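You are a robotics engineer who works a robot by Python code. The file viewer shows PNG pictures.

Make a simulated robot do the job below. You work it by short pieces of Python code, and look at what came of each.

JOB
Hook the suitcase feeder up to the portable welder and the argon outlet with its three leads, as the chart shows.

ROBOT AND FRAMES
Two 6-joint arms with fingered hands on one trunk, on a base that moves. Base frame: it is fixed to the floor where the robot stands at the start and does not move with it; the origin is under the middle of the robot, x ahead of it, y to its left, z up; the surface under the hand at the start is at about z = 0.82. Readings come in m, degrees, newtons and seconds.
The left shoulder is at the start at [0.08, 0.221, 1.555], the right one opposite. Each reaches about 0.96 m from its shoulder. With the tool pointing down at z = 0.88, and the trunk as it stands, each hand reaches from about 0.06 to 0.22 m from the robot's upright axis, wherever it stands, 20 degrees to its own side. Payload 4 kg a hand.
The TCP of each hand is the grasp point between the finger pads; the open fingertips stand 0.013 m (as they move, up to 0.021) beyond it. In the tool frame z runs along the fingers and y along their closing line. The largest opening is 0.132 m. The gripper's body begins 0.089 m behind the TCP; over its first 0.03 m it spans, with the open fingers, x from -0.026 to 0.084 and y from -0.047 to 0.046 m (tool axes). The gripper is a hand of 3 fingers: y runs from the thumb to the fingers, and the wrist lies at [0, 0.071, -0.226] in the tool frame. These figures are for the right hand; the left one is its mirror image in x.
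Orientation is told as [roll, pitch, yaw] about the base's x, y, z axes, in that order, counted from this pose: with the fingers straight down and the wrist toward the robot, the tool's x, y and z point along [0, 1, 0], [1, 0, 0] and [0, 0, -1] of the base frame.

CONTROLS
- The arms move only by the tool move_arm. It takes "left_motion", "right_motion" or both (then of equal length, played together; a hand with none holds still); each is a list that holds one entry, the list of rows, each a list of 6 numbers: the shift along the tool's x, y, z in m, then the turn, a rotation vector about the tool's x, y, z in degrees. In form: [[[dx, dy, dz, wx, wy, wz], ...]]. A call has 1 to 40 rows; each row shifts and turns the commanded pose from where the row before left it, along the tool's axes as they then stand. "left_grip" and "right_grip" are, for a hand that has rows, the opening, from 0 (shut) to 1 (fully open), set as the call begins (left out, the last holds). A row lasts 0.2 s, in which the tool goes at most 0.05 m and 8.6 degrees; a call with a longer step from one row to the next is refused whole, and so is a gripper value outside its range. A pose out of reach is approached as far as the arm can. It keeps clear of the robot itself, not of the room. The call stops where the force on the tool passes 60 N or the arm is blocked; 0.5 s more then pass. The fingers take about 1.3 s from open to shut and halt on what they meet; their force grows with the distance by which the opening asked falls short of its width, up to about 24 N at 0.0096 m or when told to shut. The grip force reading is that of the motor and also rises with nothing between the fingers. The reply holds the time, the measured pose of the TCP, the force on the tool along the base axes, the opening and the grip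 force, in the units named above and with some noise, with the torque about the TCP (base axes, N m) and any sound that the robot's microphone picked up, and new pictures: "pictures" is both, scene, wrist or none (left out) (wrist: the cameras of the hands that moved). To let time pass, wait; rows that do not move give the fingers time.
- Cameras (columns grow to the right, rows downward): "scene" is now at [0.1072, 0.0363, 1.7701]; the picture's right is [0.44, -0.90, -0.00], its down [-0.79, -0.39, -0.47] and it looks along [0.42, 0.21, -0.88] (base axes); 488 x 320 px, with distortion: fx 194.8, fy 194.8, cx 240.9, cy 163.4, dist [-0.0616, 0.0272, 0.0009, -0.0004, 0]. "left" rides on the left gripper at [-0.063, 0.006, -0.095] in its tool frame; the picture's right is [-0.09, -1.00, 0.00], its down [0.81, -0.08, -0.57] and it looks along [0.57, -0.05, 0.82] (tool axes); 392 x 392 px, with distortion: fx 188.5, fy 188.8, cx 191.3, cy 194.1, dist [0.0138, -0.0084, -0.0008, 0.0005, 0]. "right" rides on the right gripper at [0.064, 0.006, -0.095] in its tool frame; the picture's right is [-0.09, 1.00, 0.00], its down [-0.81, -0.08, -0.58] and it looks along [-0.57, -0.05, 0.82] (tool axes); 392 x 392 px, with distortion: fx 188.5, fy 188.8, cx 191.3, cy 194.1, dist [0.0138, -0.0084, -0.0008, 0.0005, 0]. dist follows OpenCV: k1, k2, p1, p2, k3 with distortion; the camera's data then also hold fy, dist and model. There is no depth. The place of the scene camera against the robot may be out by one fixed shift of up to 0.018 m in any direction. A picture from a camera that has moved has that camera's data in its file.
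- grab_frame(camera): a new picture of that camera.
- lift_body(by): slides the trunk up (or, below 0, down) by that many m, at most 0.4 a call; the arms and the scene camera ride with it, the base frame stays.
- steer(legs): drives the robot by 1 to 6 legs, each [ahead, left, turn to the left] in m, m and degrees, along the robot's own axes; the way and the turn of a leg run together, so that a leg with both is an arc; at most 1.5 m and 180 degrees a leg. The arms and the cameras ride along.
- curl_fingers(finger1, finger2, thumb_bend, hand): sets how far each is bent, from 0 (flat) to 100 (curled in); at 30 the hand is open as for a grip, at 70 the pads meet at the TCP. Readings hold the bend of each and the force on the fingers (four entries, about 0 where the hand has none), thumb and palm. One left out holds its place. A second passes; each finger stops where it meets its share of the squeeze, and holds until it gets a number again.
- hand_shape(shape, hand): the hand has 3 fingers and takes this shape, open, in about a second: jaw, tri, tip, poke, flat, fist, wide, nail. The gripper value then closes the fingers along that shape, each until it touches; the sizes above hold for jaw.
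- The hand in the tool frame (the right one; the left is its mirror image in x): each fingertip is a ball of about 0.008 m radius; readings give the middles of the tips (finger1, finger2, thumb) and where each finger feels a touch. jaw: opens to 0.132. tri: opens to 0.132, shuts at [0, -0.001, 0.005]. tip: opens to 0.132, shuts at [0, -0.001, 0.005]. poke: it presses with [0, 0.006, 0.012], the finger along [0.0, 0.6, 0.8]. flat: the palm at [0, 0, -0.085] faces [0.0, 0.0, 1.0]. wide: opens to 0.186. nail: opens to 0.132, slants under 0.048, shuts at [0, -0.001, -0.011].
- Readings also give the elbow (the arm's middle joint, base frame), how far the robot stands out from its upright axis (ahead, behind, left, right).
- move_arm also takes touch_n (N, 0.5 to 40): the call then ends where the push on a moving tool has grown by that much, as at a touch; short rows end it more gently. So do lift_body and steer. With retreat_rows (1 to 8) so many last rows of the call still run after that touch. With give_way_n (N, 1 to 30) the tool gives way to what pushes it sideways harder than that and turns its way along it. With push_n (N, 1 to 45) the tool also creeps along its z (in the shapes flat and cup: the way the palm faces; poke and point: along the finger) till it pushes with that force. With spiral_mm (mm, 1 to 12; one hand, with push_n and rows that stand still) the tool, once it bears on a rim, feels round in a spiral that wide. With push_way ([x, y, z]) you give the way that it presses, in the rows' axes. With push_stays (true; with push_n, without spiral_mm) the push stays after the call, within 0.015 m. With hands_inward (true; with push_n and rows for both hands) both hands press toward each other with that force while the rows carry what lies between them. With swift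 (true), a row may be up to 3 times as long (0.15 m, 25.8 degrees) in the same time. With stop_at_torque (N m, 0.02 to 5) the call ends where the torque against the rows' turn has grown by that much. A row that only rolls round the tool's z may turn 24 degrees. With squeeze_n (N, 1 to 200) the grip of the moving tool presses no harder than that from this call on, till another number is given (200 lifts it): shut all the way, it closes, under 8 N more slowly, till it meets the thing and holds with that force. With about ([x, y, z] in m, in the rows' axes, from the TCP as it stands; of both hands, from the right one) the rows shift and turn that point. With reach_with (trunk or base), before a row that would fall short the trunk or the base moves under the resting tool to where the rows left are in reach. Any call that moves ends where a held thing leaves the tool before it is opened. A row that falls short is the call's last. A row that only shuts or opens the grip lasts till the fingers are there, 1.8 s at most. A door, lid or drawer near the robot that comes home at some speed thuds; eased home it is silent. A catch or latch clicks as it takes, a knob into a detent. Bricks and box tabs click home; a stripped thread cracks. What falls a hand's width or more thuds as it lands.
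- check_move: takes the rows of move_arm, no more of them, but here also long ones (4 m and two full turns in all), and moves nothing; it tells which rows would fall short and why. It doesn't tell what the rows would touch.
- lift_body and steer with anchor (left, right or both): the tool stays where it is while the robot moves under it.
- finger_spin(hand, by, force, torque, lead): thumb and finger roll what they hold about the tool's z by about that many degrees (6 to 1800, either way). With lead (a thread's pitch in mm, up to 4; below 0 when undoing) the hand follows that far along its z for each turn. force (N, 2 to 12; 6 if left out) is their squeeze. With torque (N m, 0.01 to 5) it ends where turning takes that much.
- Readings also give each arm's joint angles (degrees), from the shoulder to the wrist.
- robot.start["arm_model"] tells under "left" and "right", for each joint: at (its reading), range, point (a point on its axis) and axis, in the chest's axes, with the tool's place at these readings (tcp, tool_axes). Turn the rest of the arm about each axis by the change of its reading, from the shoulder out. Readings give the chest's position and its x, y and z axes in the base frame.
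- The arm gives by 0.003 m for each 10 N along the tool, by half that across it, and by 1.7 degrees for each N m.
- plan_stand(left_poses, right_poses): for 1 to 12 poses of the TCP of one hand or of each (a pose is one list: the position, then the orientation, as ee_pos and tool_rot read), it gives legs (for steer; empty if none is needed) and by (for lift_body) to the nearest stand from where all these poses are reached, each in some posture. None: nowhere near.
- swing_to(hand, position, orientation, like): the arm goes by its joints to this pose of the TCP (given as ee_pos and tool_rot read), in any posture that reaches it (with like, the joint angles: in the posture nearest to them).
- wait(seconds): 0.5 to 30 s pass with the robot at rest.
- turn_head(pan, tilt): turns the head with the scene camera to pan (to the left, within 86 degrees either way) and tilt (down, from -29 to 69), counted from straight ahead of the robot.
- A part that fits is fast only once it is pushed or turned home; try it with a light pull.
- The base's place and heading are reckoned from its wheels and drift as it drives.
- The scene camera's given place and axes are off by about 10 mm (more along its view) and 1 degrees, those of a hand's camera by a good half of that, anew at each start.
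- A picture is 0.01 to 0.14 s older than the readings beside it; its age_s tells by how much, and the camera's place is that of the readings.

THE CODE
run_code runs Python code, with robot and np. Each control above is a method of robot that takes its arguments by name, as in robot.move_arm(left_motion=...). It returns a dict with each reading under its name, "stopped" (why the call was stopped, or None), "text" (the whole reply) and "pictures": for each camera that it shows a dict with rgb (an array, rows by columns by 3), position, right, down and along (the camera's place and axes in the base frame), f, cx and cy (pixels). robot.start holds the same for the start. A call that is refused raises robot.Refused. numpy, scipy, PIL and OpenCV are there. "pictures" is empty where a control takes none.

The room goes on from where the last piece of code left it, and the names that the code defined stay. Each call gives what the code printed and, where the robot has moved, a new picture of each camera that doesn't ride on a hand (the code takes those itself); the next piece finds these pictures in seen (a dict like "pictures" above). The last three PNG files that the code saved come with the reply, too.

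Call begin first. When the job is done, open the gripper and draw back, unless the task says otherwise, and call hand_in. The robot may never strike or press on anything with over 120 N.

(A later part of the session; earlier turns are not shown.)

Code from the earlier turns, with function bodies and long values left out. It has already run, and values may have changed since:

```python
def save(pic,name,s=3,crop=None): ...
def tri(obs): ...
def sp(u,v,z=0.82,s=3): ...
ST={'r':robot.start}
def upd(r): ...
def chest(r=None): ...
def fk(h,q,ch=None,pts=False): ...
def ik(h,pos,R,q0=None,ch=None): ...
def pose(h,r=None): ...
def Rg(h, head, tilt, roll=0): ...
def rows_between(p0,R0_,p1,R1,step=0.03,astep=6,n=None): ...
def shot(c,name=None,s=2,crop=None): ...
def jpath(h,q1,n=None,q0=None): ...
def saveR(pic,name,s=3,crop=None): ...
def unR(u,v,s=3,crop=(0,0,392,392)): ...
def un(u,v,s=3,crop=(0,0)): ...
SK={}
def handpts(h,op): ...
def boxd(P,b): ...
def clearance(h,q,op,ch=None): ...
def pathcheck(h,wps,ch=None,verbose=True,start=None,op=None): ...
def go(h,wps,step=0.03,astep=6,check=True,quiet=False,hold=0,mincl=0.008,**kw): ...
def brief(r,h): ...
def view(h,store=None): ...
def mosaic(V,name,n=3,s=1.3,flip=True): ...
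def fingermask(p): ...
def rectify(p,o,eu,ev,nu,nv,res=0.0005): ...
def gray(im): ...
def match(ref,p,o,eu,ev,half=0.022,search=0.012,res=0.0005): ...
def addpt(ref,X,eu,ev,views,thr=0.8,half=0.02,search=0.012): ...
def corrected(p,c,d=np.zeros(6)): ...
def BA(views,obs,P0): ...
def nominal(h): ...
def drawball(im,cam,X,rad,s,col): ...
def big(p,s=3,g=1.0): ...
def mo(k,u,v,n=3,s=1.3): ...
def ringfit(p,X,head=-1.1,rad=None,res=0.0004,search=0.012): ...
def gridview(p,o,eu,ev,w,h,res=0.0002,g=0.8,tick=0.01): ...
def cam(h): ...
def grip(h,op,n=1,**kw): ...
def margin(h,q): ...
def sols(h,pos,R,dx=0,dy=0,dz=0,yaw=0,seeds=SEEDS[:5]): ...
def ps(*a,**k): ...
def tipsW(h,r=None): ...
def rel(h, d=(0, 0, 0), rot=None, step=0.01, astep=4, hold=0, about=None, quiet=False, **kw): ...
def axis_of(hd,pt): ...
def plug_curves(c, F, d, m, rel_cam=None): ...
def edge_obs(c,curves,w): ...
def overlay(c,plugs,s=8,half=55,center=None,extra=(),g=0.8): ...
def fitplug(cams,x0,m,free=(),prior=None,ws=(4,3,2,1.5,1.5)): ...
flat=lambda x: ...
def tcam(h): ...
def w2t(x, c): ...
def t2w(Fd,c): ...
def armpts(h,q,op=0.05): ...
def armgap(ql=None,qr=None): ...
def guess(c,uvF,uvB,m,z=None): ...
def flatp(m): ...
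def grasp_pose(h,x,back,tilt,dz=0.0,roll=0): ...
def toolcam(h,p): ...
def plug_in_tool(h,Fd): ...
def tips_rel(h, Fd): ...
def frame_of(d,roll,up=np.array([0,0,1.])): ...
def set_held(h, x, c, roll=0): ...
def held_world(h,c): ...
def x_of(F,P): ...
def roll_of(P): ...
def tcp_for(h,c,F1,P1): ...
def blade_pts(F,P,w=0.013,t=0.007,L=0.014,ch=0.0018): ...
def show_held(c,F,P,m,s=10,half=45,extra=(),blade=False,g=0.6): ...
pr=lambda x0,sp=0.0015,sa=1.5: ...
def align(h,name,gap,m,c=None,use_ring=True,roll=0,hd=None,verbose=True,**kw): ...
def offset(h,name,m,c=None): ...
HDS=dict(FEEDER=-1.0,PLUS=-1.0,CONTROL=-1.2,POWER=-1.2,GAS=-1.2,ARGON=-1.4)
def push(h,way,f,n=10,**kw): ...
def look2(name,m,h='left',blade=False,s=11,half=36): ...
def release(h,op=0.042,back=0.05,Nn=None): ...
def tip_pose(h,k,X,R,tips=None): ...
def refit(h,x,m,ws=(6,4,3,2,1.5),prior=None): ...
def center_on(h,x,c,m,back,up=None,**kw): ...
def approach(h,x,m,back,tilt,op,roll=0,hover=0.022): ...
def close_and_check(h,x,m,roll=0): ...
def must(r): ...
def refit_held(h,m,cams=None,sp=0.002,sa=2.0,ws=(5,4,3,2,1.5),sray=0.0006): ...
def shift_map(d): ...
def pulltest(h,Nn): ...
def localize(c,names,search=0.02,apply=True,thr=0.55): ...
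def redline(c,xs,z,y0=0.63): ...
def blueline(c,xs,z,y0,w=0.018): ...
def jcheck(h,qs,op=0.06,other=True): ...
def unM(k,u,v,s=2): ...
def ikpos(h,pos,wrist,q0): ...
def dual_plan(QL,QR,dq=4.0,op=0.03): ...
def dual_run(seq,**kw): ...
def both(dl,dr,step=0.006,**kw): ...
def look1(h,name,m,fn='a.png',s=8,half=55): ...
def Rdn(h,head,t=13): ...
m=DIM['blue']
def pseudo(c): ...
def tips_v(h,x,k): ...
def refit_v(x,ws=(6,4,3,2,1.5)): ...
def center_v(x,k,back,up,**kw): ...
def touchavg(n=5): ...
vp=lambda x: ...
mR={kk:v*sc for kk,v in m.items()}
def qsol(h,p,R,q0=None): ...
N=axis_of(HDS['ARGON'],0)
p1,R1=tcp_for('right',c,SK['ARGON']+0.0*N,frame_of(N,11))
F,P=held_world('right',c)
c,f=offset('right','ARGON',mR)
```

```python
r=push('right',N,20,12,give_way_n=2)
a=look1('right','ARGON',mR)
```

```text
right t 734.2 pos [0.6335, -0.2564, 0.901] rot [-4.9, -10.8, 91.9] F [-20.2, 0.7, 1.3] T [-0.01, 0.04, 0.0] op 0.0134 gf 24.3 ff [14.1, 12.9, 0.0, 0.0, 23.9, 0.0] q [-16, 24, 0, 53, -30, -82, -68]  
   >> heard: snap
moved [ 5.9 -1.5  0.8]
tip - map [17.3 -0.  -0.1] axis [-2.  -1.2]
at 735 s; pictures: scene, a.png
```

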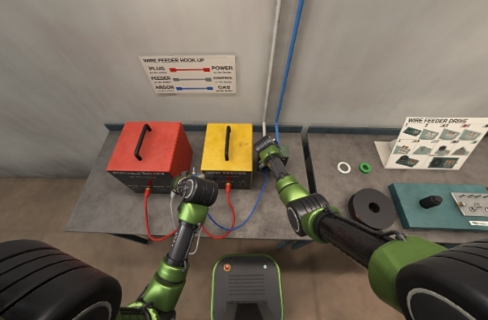

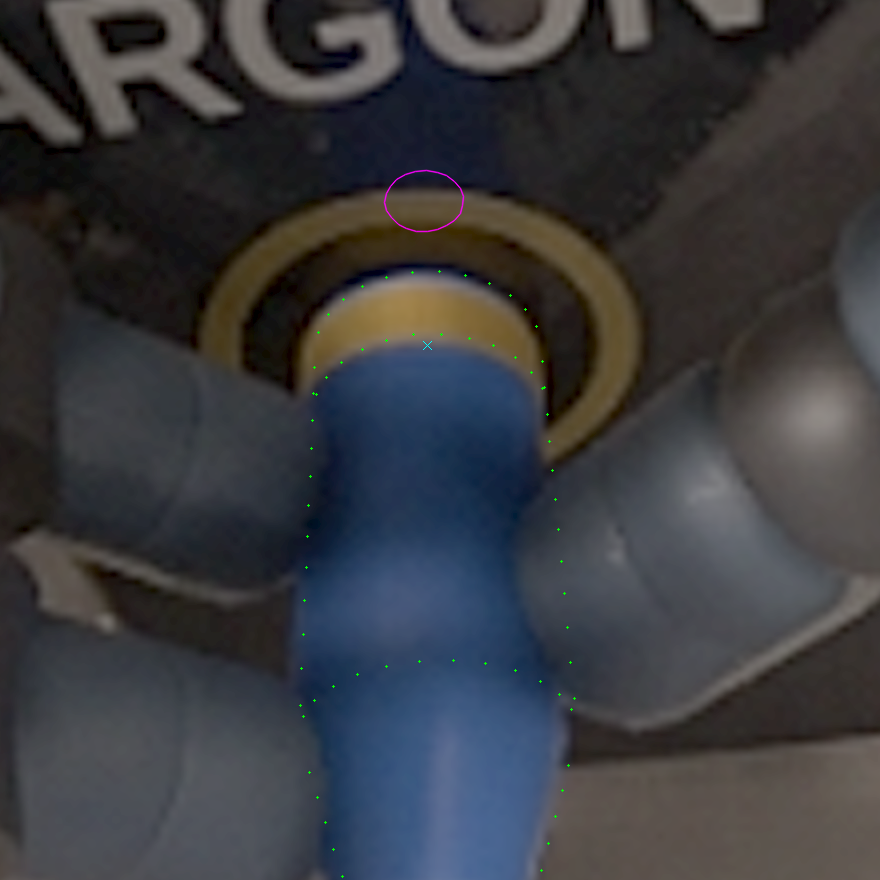

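```python
ok=pulltest('right',N);print(ok)
if ok:
    r=release('right',0.03,0.06,Nn=N)
    saveR(cam('right'),'r.png',2)
    r=go('right',((0.53,-0.42,1.03),Rg('right',0,18,0)),step=0.015,astep=3,mincl=0.0)
    c=cam('left');saveR(c,'l.png',2)
    s=shot('scene','s.png',5,(130,110,330,260))
```

```text
right t 736.5 pos [0.6329, -0.2554, 0.9015] rot [-5.8, -10.9, 91.9] F [5.9, -0.1, -3.5] T [-0.01, 0.04, -0.04] op 0.0133 gf 24.2 ff [11.2, 10.5, 0.1, 0.1, 23.2, 0.1] q [-16, 22, 0, 57, -30, -83, -68]  
moved [-0.6  1.   0.5]
pull: moved -0.6 mm, force 5.9
right t 738.0 pos [0.6331, -0.2547, 0.902] rot [-5.6, -10.9, 91.9] F [-2.1, -0.7, -1.5] T [-0.01, 0.03, -0.04] op 0.0134 gf 23.9 ff [12.1, 11.4, 0.0, 0.1, 23.6, 0.1] q [-16, 23, 0, 56, -30, -82, -68]  
moved [0.2 0.7 0.5]
True
right t 742.6 pos [0.6164, -0.2668, 0.9617] rot [-5.8, -11.0, 91.9] F [0.2, -0.3, 0.6] T [0.01, 0.05, 0.01] op 0.0305 gf 0.1 ff [0.1, 0.1, 0.1, 0.1, 0.1, 0.1] q [-16, 17, 0, 75, -30, -93, -75]  
right t 746.2 pos [0.5295, -0.4191, 1.0302] rot [-17.9, 0.1, 90.2] F [0.5, 0.9, 0.5] T [0.02, -0.02, 0.02] op 0.0303 gf 0.2 ff [0.1, 0.1, 0.1, 0.0, 0.0, 0.0] q [-4, -6, 0, 110, -41, -89, -85]
at 747 s; pictures: scene, r.png, l.png, s.png
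```

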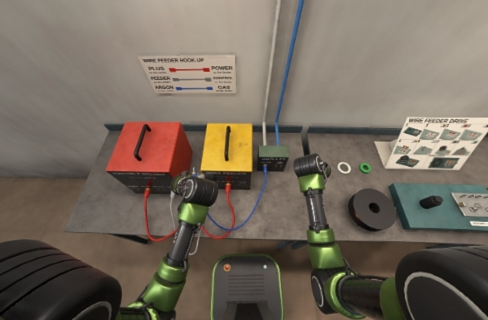

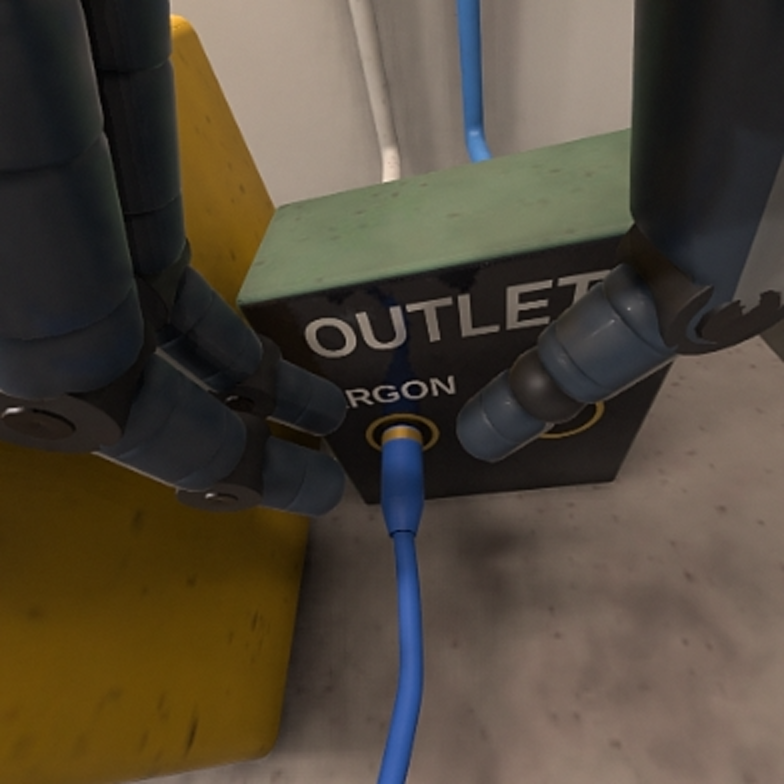

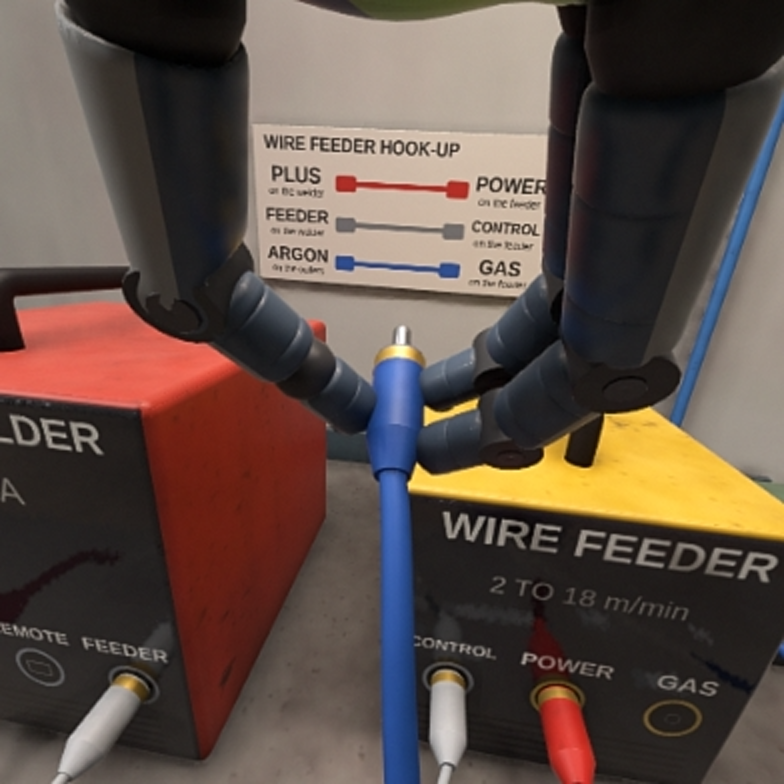

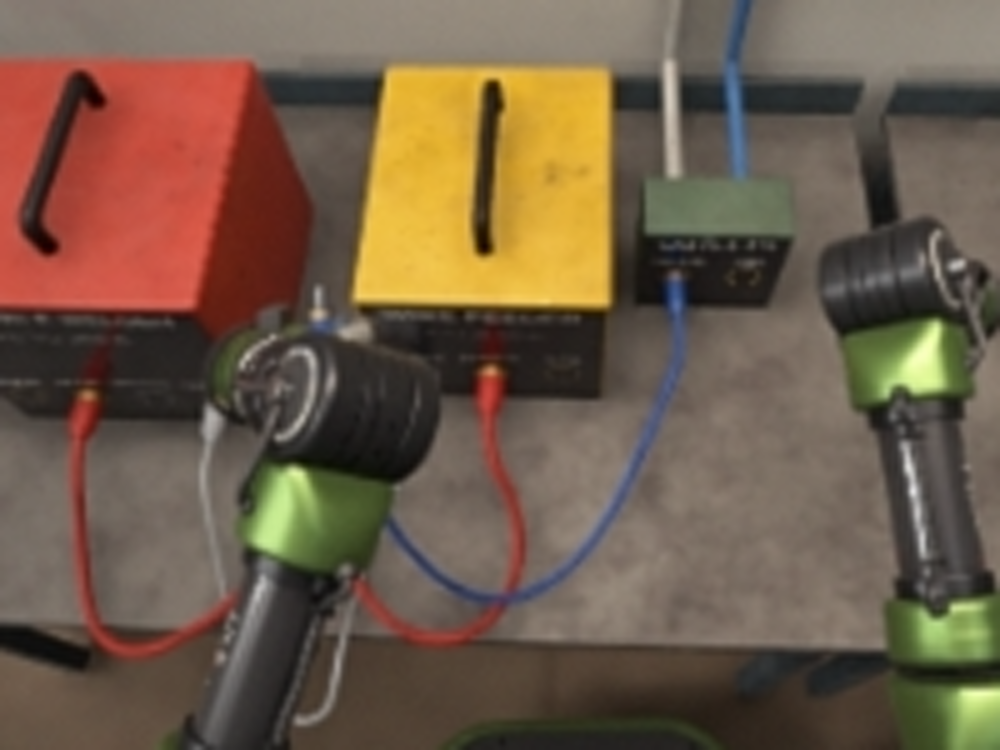

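```python
wps=[((0.475,-0.10,1.04),Rg('left',-2,26,4)),((0.475,-0.14,0.97),Rg('left',-2,14,6)),((0.475,-0.14,0.905),Rg('left',-3,6,6))]
pathcheck('left',wps);print('gap',armgap(ql=ST['end'][2]))
r=go('left',wps,step=0.01,astep=2,mincl=0.02,hold=2)
c=refit_held('left',m);saveR(c,'l.png',2.5)
localize(c,['GAS'],search=0.02,apply=False,thr=0.3)
F,P=held_world('left',c);print(x_of(F,P),roll_of(P))
save(show_held(c,F,P,m,8,55,extra=[SK['GAS']]),'a.png',1)
s=shot('scene','s.png',5,(130,110,330,260))
```

```text
wp [ 0.475 -0.1    1.04 ] [ -45.   -3.    0.  106.  -52. -111.  -55.] err 0.0000 margin 4.3 {'feeder': 0.048}
  wp [ 0.475 -0.14   0.97 ] [ -45.    7.    0.   85.  -44. -112.  -52.] err 0.0000 margin 2.9 {'feeder': 0.048}
  wp [ 0.475 -0.14   0.905] [ -43.   12.    0.   68.  -39. -106.  -51.] err 0.0000 margin 2.9 {'feeder': 0.04}
gap 0.07100736851529887
left t 753.8 pos [0.4753, -0.1414, 0.9066] rot [6.3, 6.1, -92.6] F [1.0, -0.7, -0.7] T [-0.04, -0.01, 0.03] op 0.0143 gf 24.0 ff [10.5, 11.4, 0.0, 0.0, 21.9, 0.0] q [-43, 12, 0, 69, -39, -107, -50]  
held change mm [ 0.1  0.4 -0. ] deg [0.7 0.3] 0.12
GAS 0.86 [ 2.2 -0.2  0. ]
[ 0.4995 -0.1417  0.903   0.2852  2.3514] 7.388811751407022
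at 754 s; pictures: scene, l.png, a.png, s.png
```

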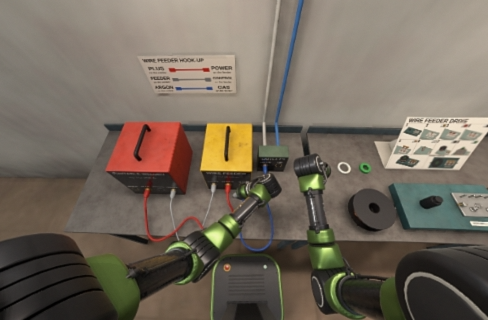

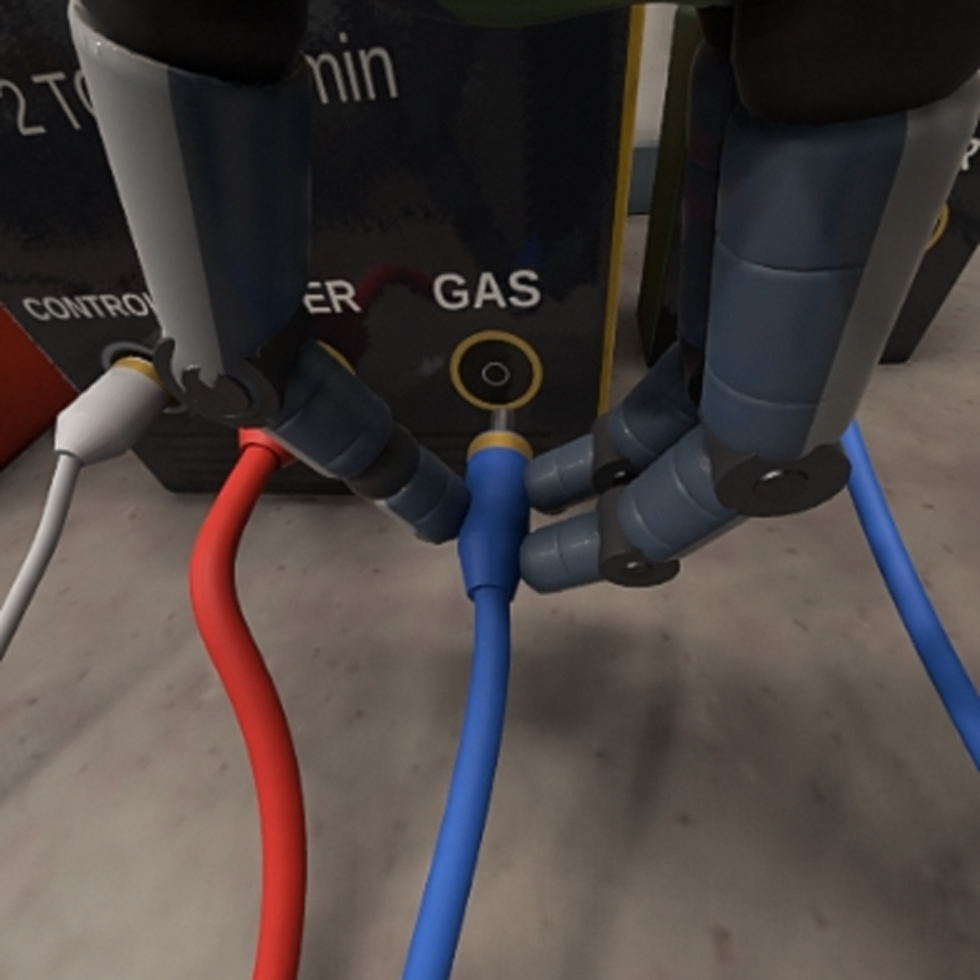

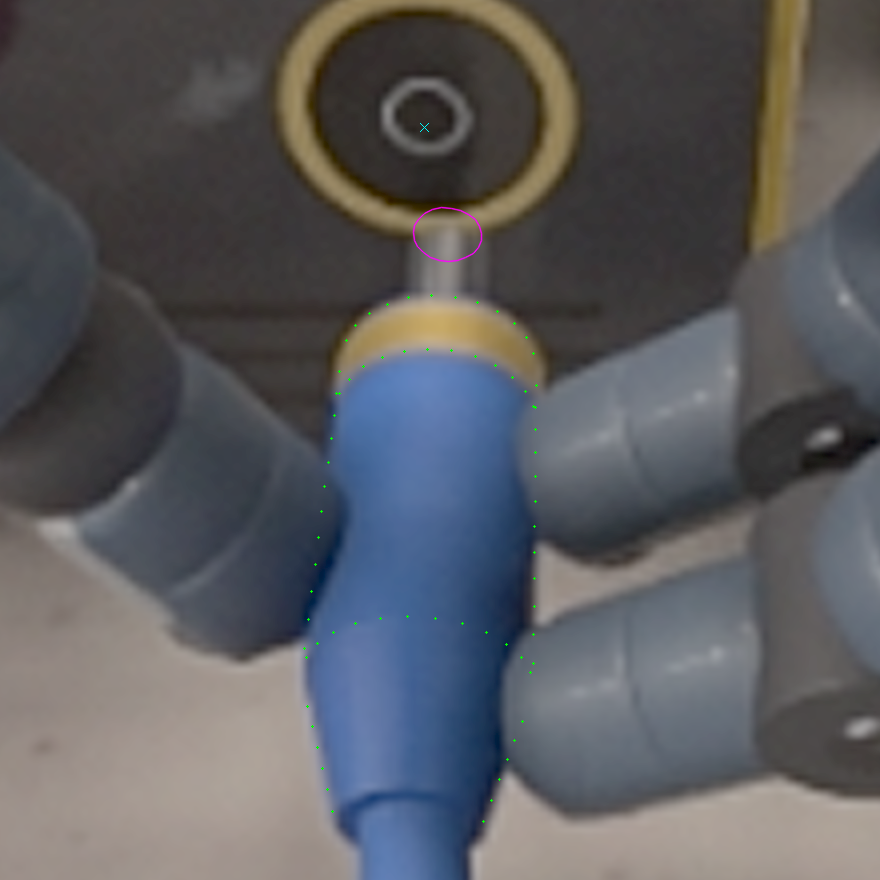

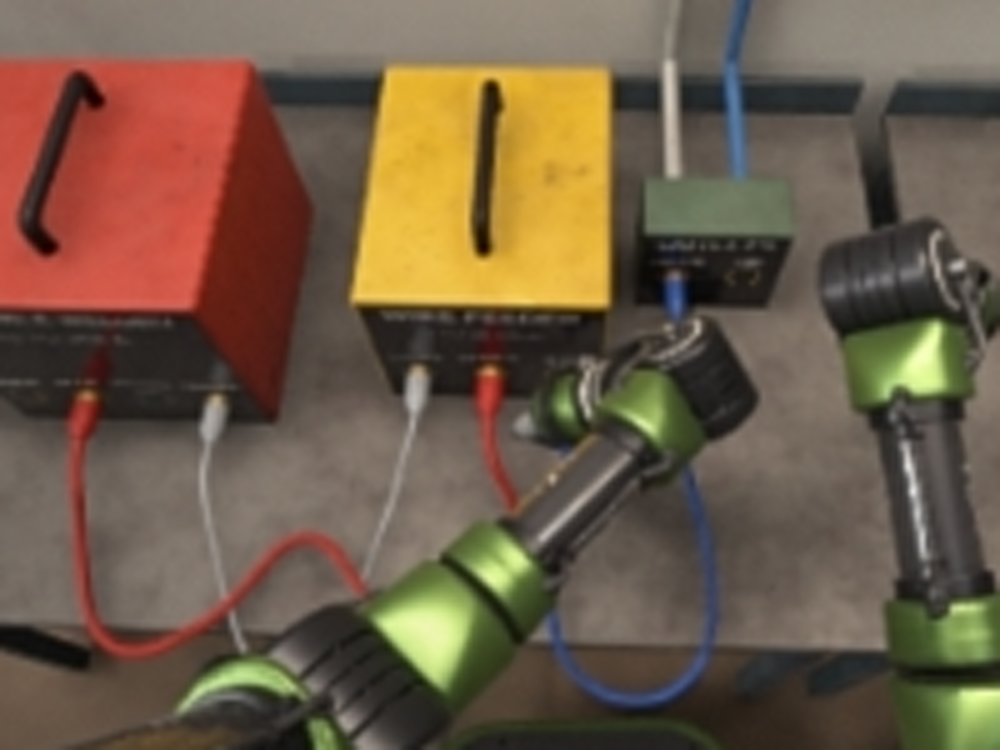

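```python
SK['GAS']=SK['GAS']+[0.0022,-0.0002,0]
N=axis_of(HDS['GAS'],0);N1=axis_of(HDS['GAS'],1.0)
p1,R1=tcp_for('left',c,SK['GAS']-0.011*N-m['pin']*N1,frame_of(N1,7.4))
r=go('left',(p1,R1),step=0.004,astep=1.5,mincl=0.0,hold=2)
c,f=offset('left','GAS',m);F,P=held_world('left',c)
save(show_held(c,F,P,m,8,55,extra=[SK['GAS']]),'a.png',1)
```

```text
left t 756.6 pos [0.4985, -0.1348, 0.8993] rot [4.8, 6.0, -95.4] F [-0.3, 0.8, 0.0] T [0.05, -0.01, -0.03] op 0.0143 gf 24.2 ff [10.5, 11.3, 0.0, 0.0, 21.8, 0.0] q [-41, 14, 0, 64, -40, -102, -54]  
ring score 0.67 tip - ring (along,left,up) mm [-10.7  -0.2  -0.5] tip - map [-10.7  -0.1  -1.9] axis [-2.2  1. ] roll 7.6
at 757 s; pictures: scene, a.png
```

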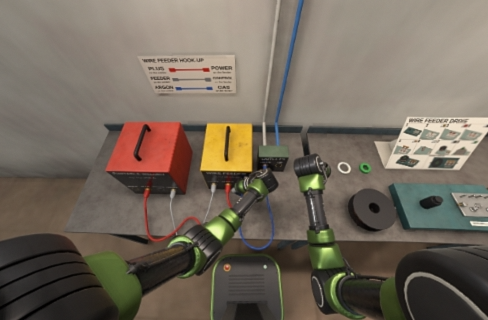

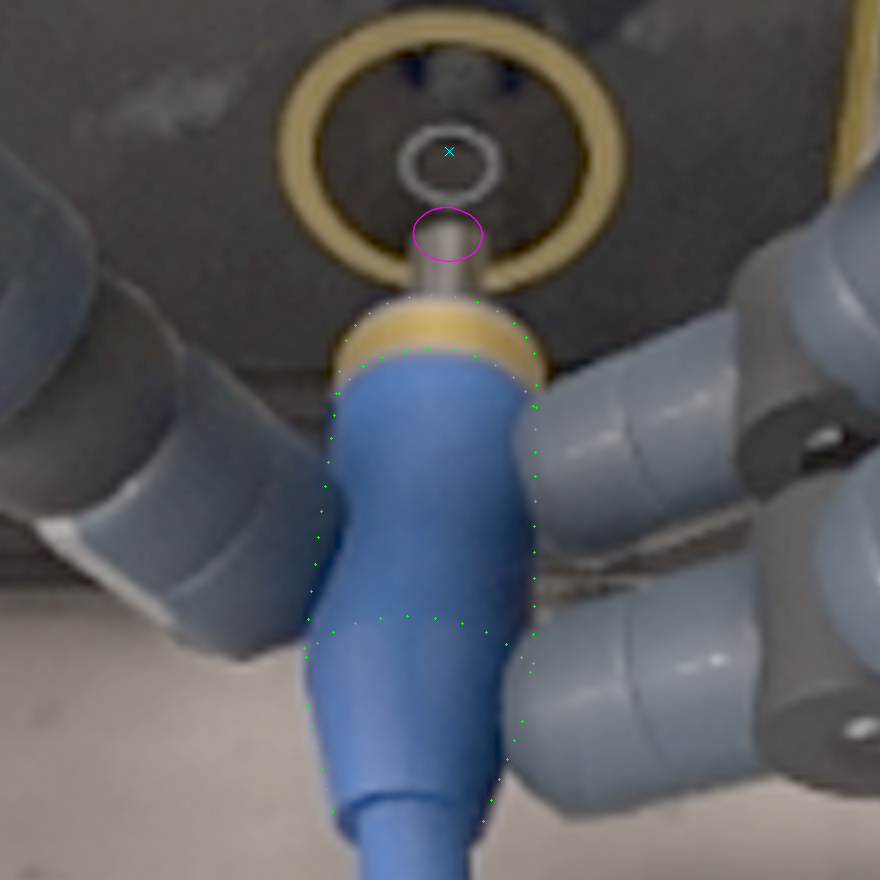

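```python
r=rel('left',np.array([0,0,0.0008])+0.003*N,step=0.001,quiet=True,hold=2)
c,f=offset('left','GAS',m)
r=rel('left',0.020*N,step=0.001,touch_n=3)
a=look1('left','GAS',m)
```

```text
ring score 0.59 tip - ring (along,left,up) mm [-8.2  0.8 -0.1] tip - map [-8.2  0.2  0.2] axis [-2.1  1. ] roll 7.7
left t 762.5 pos [0.5129, -0.1339, 0.8998] rot [4.9, 6.0, -95.4] F [-1.5, -2.2, 1.1] T [-0.03, -0.06, -0.07] op 0.0144 gf 23.6 ff [10.5, 12.6, 0.0, 0.0, 22.0, 0.0] q [-39, 16, 0, 62, -40, -101, -54] STOP stopped in row 15 (left hand): the force on the tool changed by as much as was asked; the commanded pose now lies on the row's line, as far along as the tool got
   >> stopped in row 15 (left hand): the force on the tool changed by as much as was asked; the commanded pose now lies on the row's line, as far along as the tool got
tip - map [2.9 1.2 0.7] axis [-2.2  1.1]
at 763 s; pictures: scene, a.png
```

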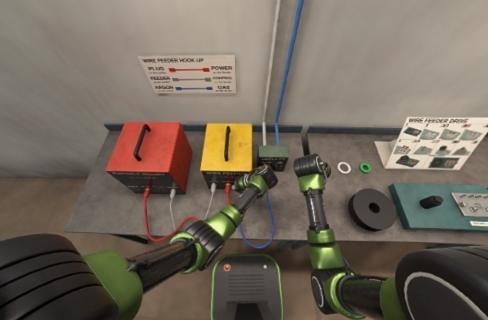

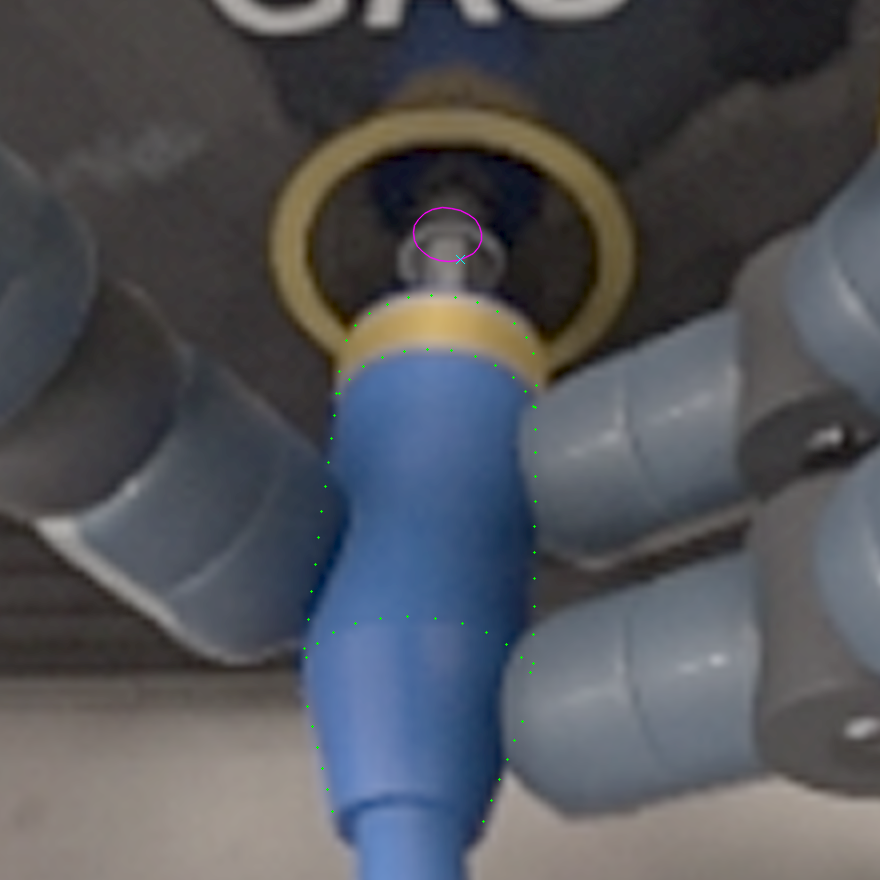

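```python
r=rel('left',np.array([0,-0.0008,0.0004]),step=0.001,hold=1)
r=push('left',N,14,12,give_way_n=2)
a=look1('left','GAS',m)
```

```text
left t 763.5 pos [0.5128, -0.1343, 0.9] rot [4.9, 6.1, -95.2] F [-0.1, -0.1, 0.5] T [0.0, -0.03, -0.01] op 0.0144 gf 23.8 ff [10.4, 11.7, 0.1, 0.0, 22.3, 0.0] q [-40, 16, 0, 62, -40, -101, -54]  
left t 766.1 pos [0.5216, -0.1345, 0.8998] rot [4.5, 6.1, -95.4] F [-12.8, -0.7, 2.6] T [-0.02, 0.05, 0.02] op 0.015 gf 24.1 ff [12.2, 12.7, 0.1, 0.0, 23.9, 0.0] q [-39, 18, 0, 59, -40, -100, -54]  
moved [ 8.8 -0.2 -0.2]
tip - map [11.5 -0.3  0.4] axis [-2.2  0.5]
at 767 s; pictures: scene, a.png
```

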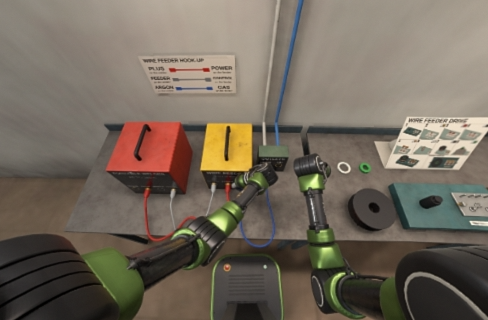

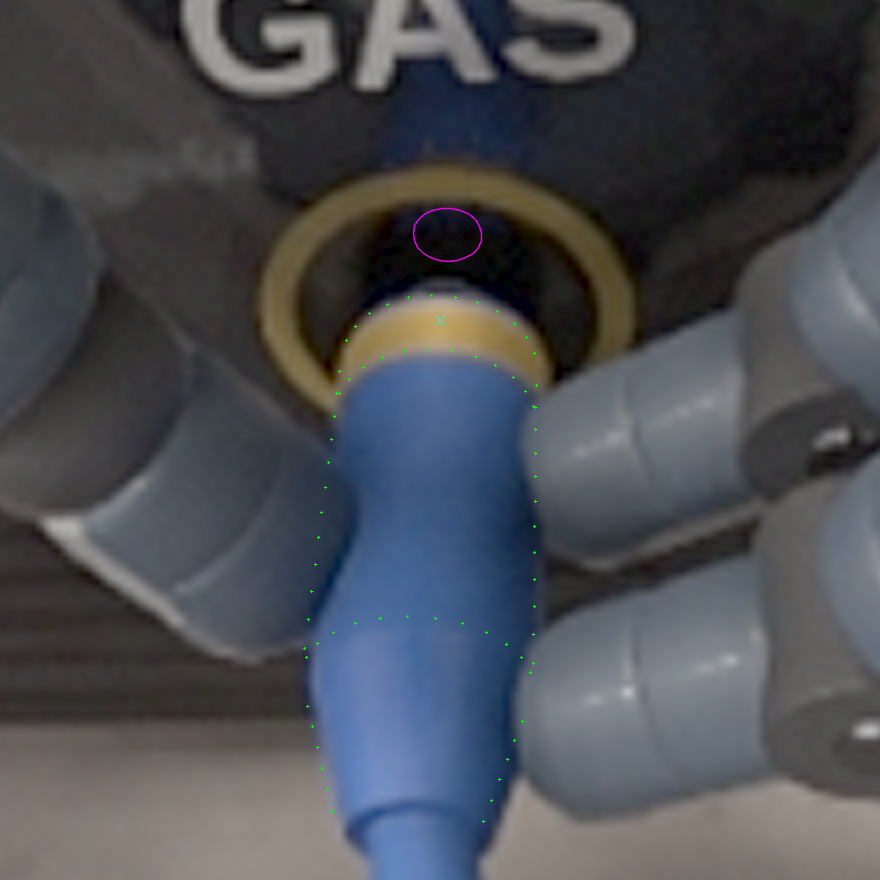

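```python
r=push('left',N,20,12,give_way_n=2)
a=look1('left','GAS',m)
```

```text
left t 769.2 pos [0.5265, -0.1344, 0.9005] rot [4.0, 5.9, -95.6] F [-18.6, 0.7, 1.4] T [0.0, 0.11, -0.01] op 0.0151 gf 24.0 ff [13.2, 11.8, 0.0, 0.0, 23.6, 0.1] q [-38, 19, 0, 57, -40, -100, -55]  
   >> heard: snap
moved [4.8 0.1 0.7]
tip - map [18.4  0.   0.1] axis [-2.3  0. ]
at 770 s; pictures: scene, a.png
```

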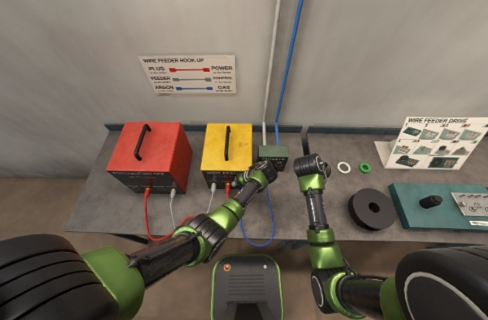

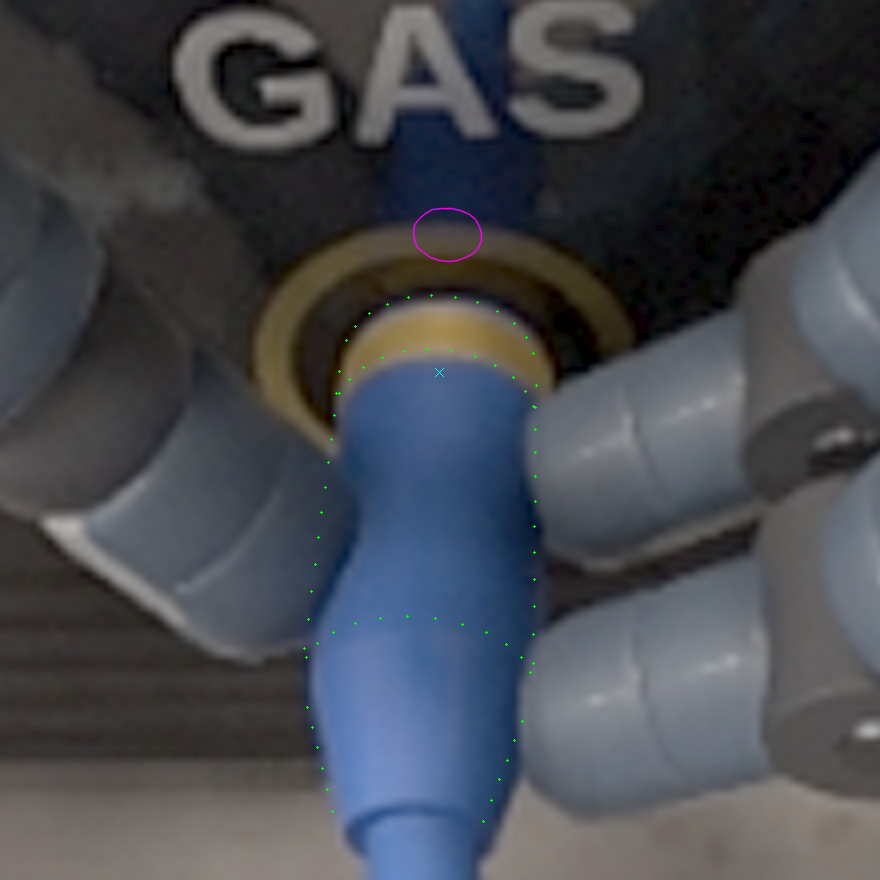

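```python
ok=pulltest('left',N);print(ok)
if ok:
    r=release('left',0.03,0.055,Nn=N)
    saveR(cam('left'),'l.png',2)
    r=go('left',[((0.47,-0.11,0.99),Rg('left',-2,18,3))],step=0.012,astep=3,mincl=-0.015)
    r=go('left',[((0.45,-0.04,1.0),Rg('left',-2,18,0))],step=0.012,astep=3,mincl=0.0,grip=1.0)
    saveR(cam('left'),'l2.png',2.5)
```

```text
left t 771.5 pos [0.5246, -0.1349, 0.9018] rot [4.8, 5.7, -95.4] F [6.0, 2.7, -0.8] T [-0.01, -0.01, 0.04] op 0.015 gf 24.2 ff [10.2, 10.2, 0.0, 0.1, 22.5, 0.0] q [-39, 18, 0, 60, -40, -100, -54]  
moved [-1.9 -0.5  1.3]
pull: moved -1.9 mm, force 5.9
left t 772.9 pos [0.5251, -0.1348, 0.9015] rot [4.3, 5.7, -95.4] F [-3.3, 0.9, 1.3] T [0.02, 0.08, 0.04] op 0.015 gf 24.4 ff [11.6, 10.6, 0.0, 0.1, 23.0, 0.0] q [-38, 18, 0, 59, -40, -100, -55]  
moved [ 0.5  0.1 -0.3]
True
left t 778.1 pos [0.5096, -0.1402, 0.9556] rot [4.3, 5.7, -95.4] F [1.1, -0.3, 0.3] T [0.04, 0.02, 0.02] op 0.0295 gf 0.1 ff [0.0, 0.0, 0.0, 0.0, 0.0, 0.0] q [-40, 14, 0, 74, -42, -110, -61]  
left t 780.4 pos [0.4701, -0.1094, 0.9908] rot [18.3, 2.8, -91.8] F [0.3, -0.5, 0.1] T [-0.03, -0.03, 0.01] op 0.0295 gf 0.0 ff [0.0, 0.0, 0.0, 0.1, 0.1, 0.0] q [-44, -1, 0, 98, -45, -110, -53]  
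left t 782.2 pos [0.449, -0.0406, 0.9991] rot [18.1, 0.2, -92.2] F [-0.5, 0.1, -0.3] T [-0.01, 0.0, -0.02] op 0.1316 gf 0.1 ff [0.0, 0.0, 0.0, 0.0, 0.1, 0.0] q [-36, -11, 0, 109, -44, -105, -60]
at 783 s; pictures: scene, l.png, l2.png
```

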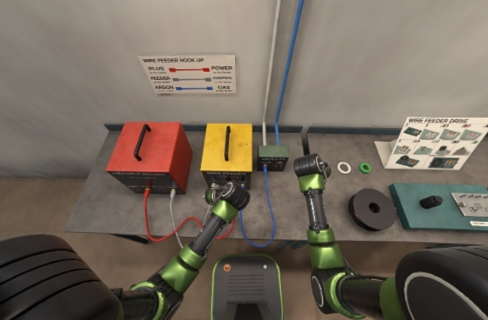

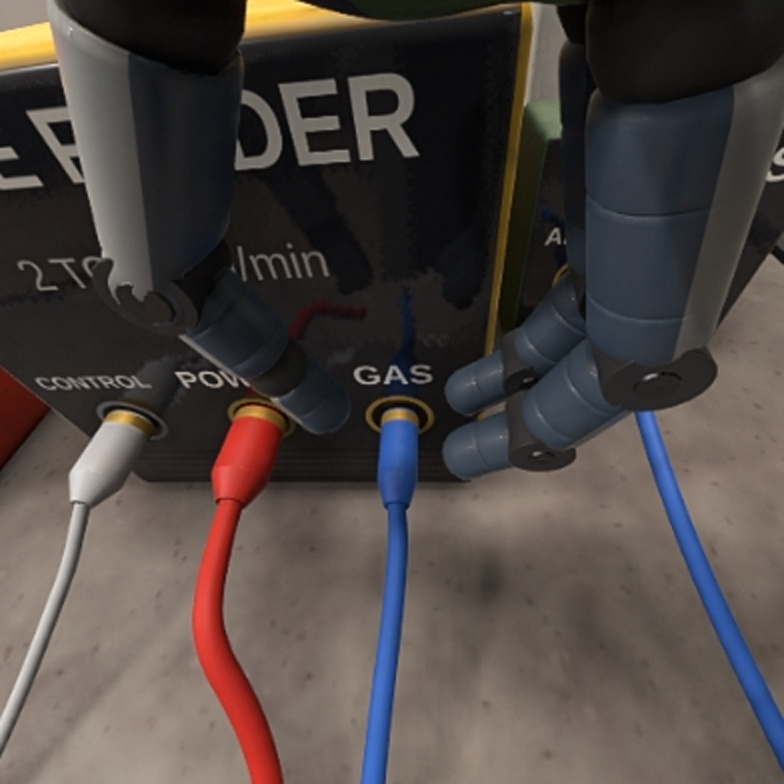

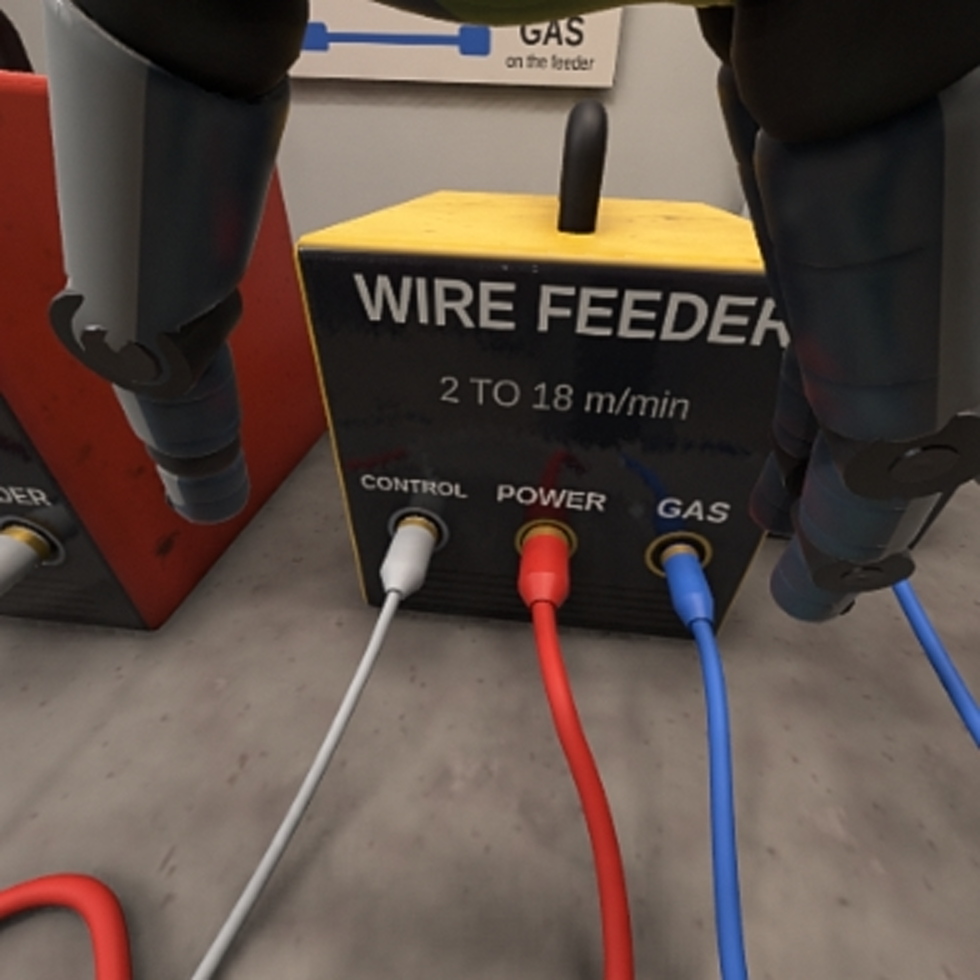

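```python
r=go('left',[((0.43,0.10,1.01),Rg('left',-2,18,0)),((0.42,0.27,1.0),Rg('left',-2,18,0))],step=0.015,astep=3,mincl=0.01,hold=2)
saveR(cam('left'),'l.png',2.5)
r=go('right',[((0.53,-0.30,1.0),Rg('right',0,16,0))],step=0.015,astep=3,mincl=0.01,grip=1.0,hold=2)
saveR(cam('right'),'r.png',2.5)
```

```text
left t 788.3 pos [0.4214, 0.2699, 0.9989] rot [17.9, -0.1, -92.2] F [-0.2, -0.2, 0.0] T [-0.04, 0.0, -0.02] op 0.1316 gf 0.0 ff [0.0, 0.0, 0.1, 0.0, 0.0, 0.0] q [30, -18, 0, 116, -28, -64, -111]  
right t 791.0 pos [0.5292, -0.299, 1.0005] rot [-16.3, 0.2, 90.1] F [-0.6, -0.1, 0.3] T [0.01, -0.01, -0.03] op 0.1313 gf 0.0 ff [0.0, 0.0, 0.1, 0.0, 0.0, 0.0] q [-22, -2, 0, 101, -44, -100, -69]
at 792 s; pictures: scene, l.png, r.png
```

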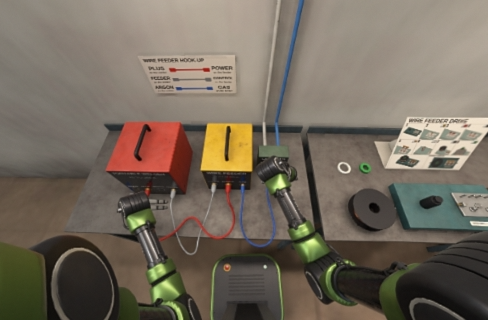

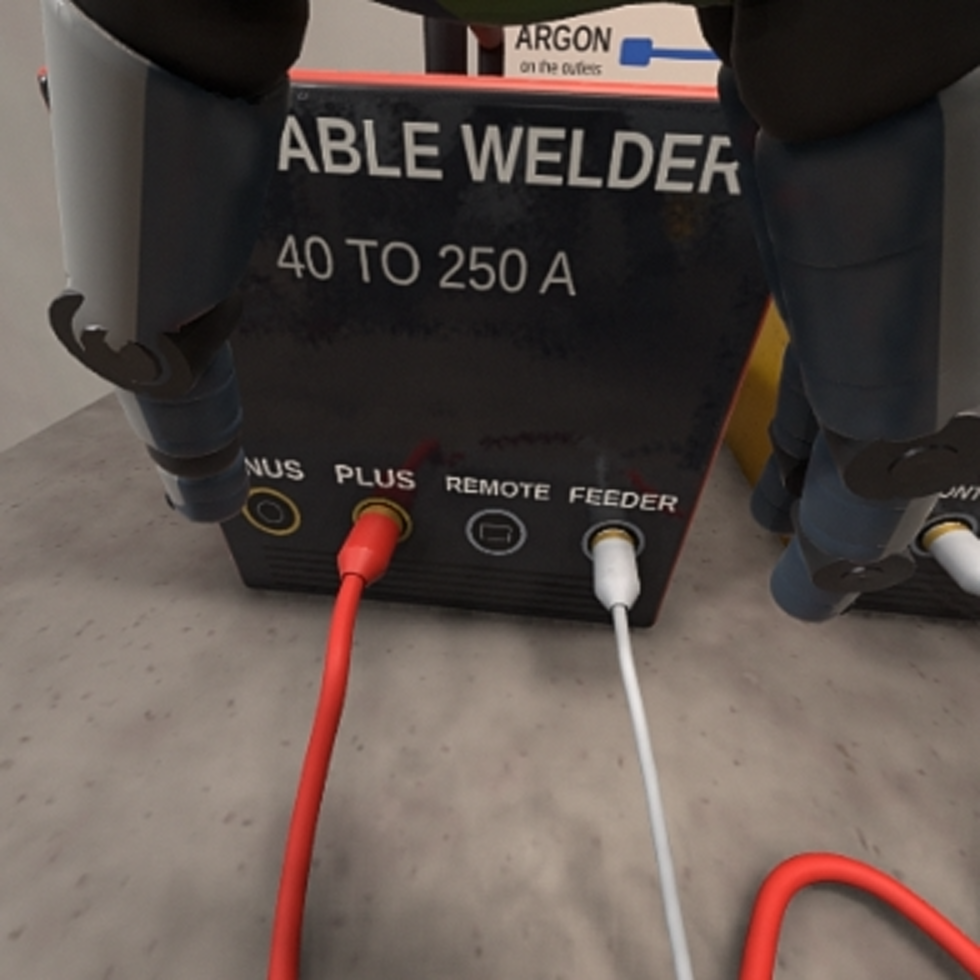

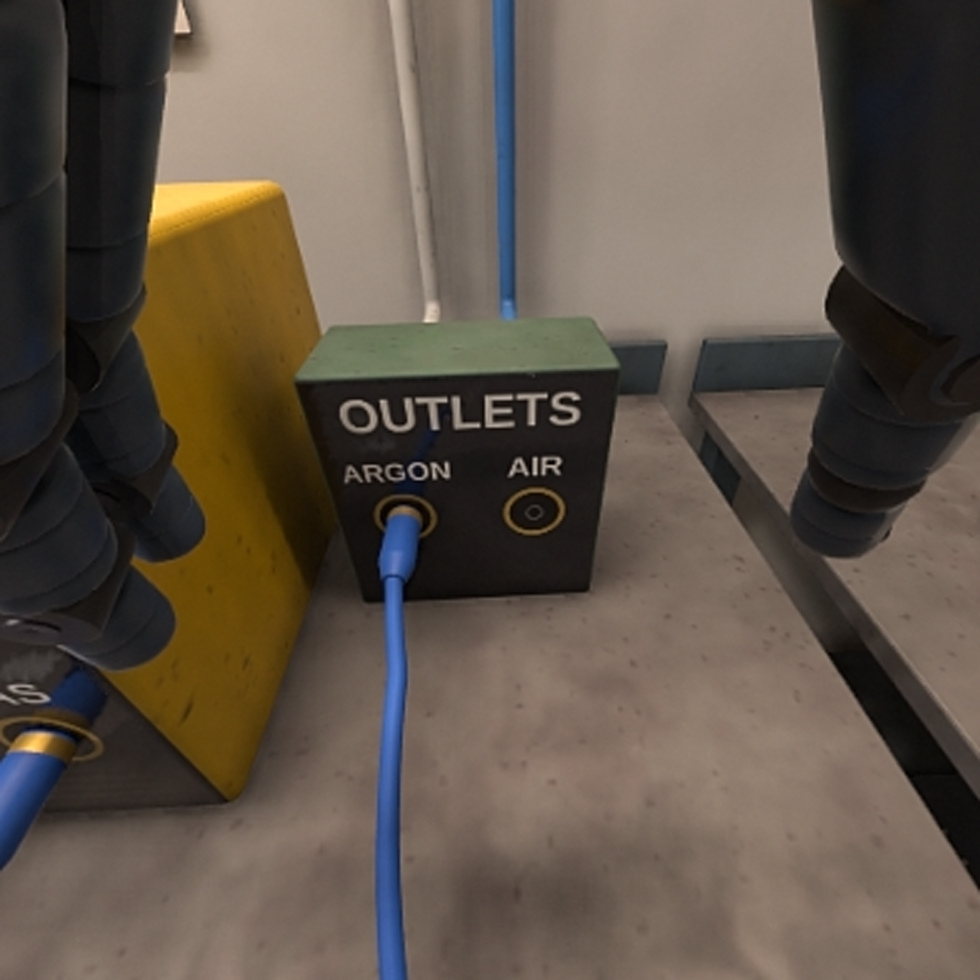

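```python
ql=qsol('left',(0.44,0.20,1.09),Rg('left',0,30));qr=qsol('right',(0.47,-0.44,1.09),Rg('right',0,30))
seq=dual_plan([ql],[qr],dq=2.0,op=0.132);r=dual_run(seq)
r=upd(robot.steer(legs=[[-0.22,0,0]]));print(r['robot x, y, heading'],r['stopped'])
r=upd(robot.wait(seconds=4));brief(r,'left');brief(r,'right')
s=shot('scene','s.png',5,(100,30,340,240))
```

```text
L [0.44 0.2  1.09] [ 16. -25.   0. 132. -33. -71. -94.] R [ 0.47 -0.44  1.09] [ -0. -21.   0. 130. -41. -82. -82.] 15
left {'welder': 0.059}
right {'feeder': 0.05}
armgap 0.297 rows 15
left t 795.1 pos [0.4454, 0.2001, 1.0883] rot [29.6, -0.4, -89.9] F [0.1, -0.8, -0.2] T [0.02, -0.02, -0.04] op 0.1316 gf 0.0 ff [0.0, 0.0, 0.0, 0.0, 0.0, 0.0] q [16, -24, 0, 132, -33, -72, -94]  
right t 795.1 pos [0.473, -0.441, 1.0877] rot [-29.8, -0.1, 90.1] F [1.0, 0.0, 0.1] T [-0.03, -0.01, -0.01] op 0.1313 gf 0.0 ff [0.1, 0.0, 0.0, 0.1, 0.0, 0.0] q [0, -21, 0, 130, -40, -81, -83]  
[-0.1895, -0.1524, -0.4] None
left t 801.6 pos [0.2186, 0.1975, 1.0887] rot [29.7, -0.4, -90.2] F [0.0, 0.0, -0.3] T [-0.02, 0.04, 0.02] op 0.1316 gf 0.0 ff [0.0, 0.1, 0.1, 0.0, 0.0, 0.0] q [16, -24, 0, 132, -33, -72, -94]  
right t 801.6 pos [0.2433, -0.4429, 1.0879] rot [-29.7, -0.1, 89.9] F [-0.1, 0.4, -0.6] T [-0.03, 0.03, -0.01] op 0.1313 gf 0.0 ff [0.0, 0.0, 0.0, 0.0, 0.0, 0.0] q [0, -21, 0, 130, -40, -81, -83]
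at 802 s; pictures: scene, s.png
```

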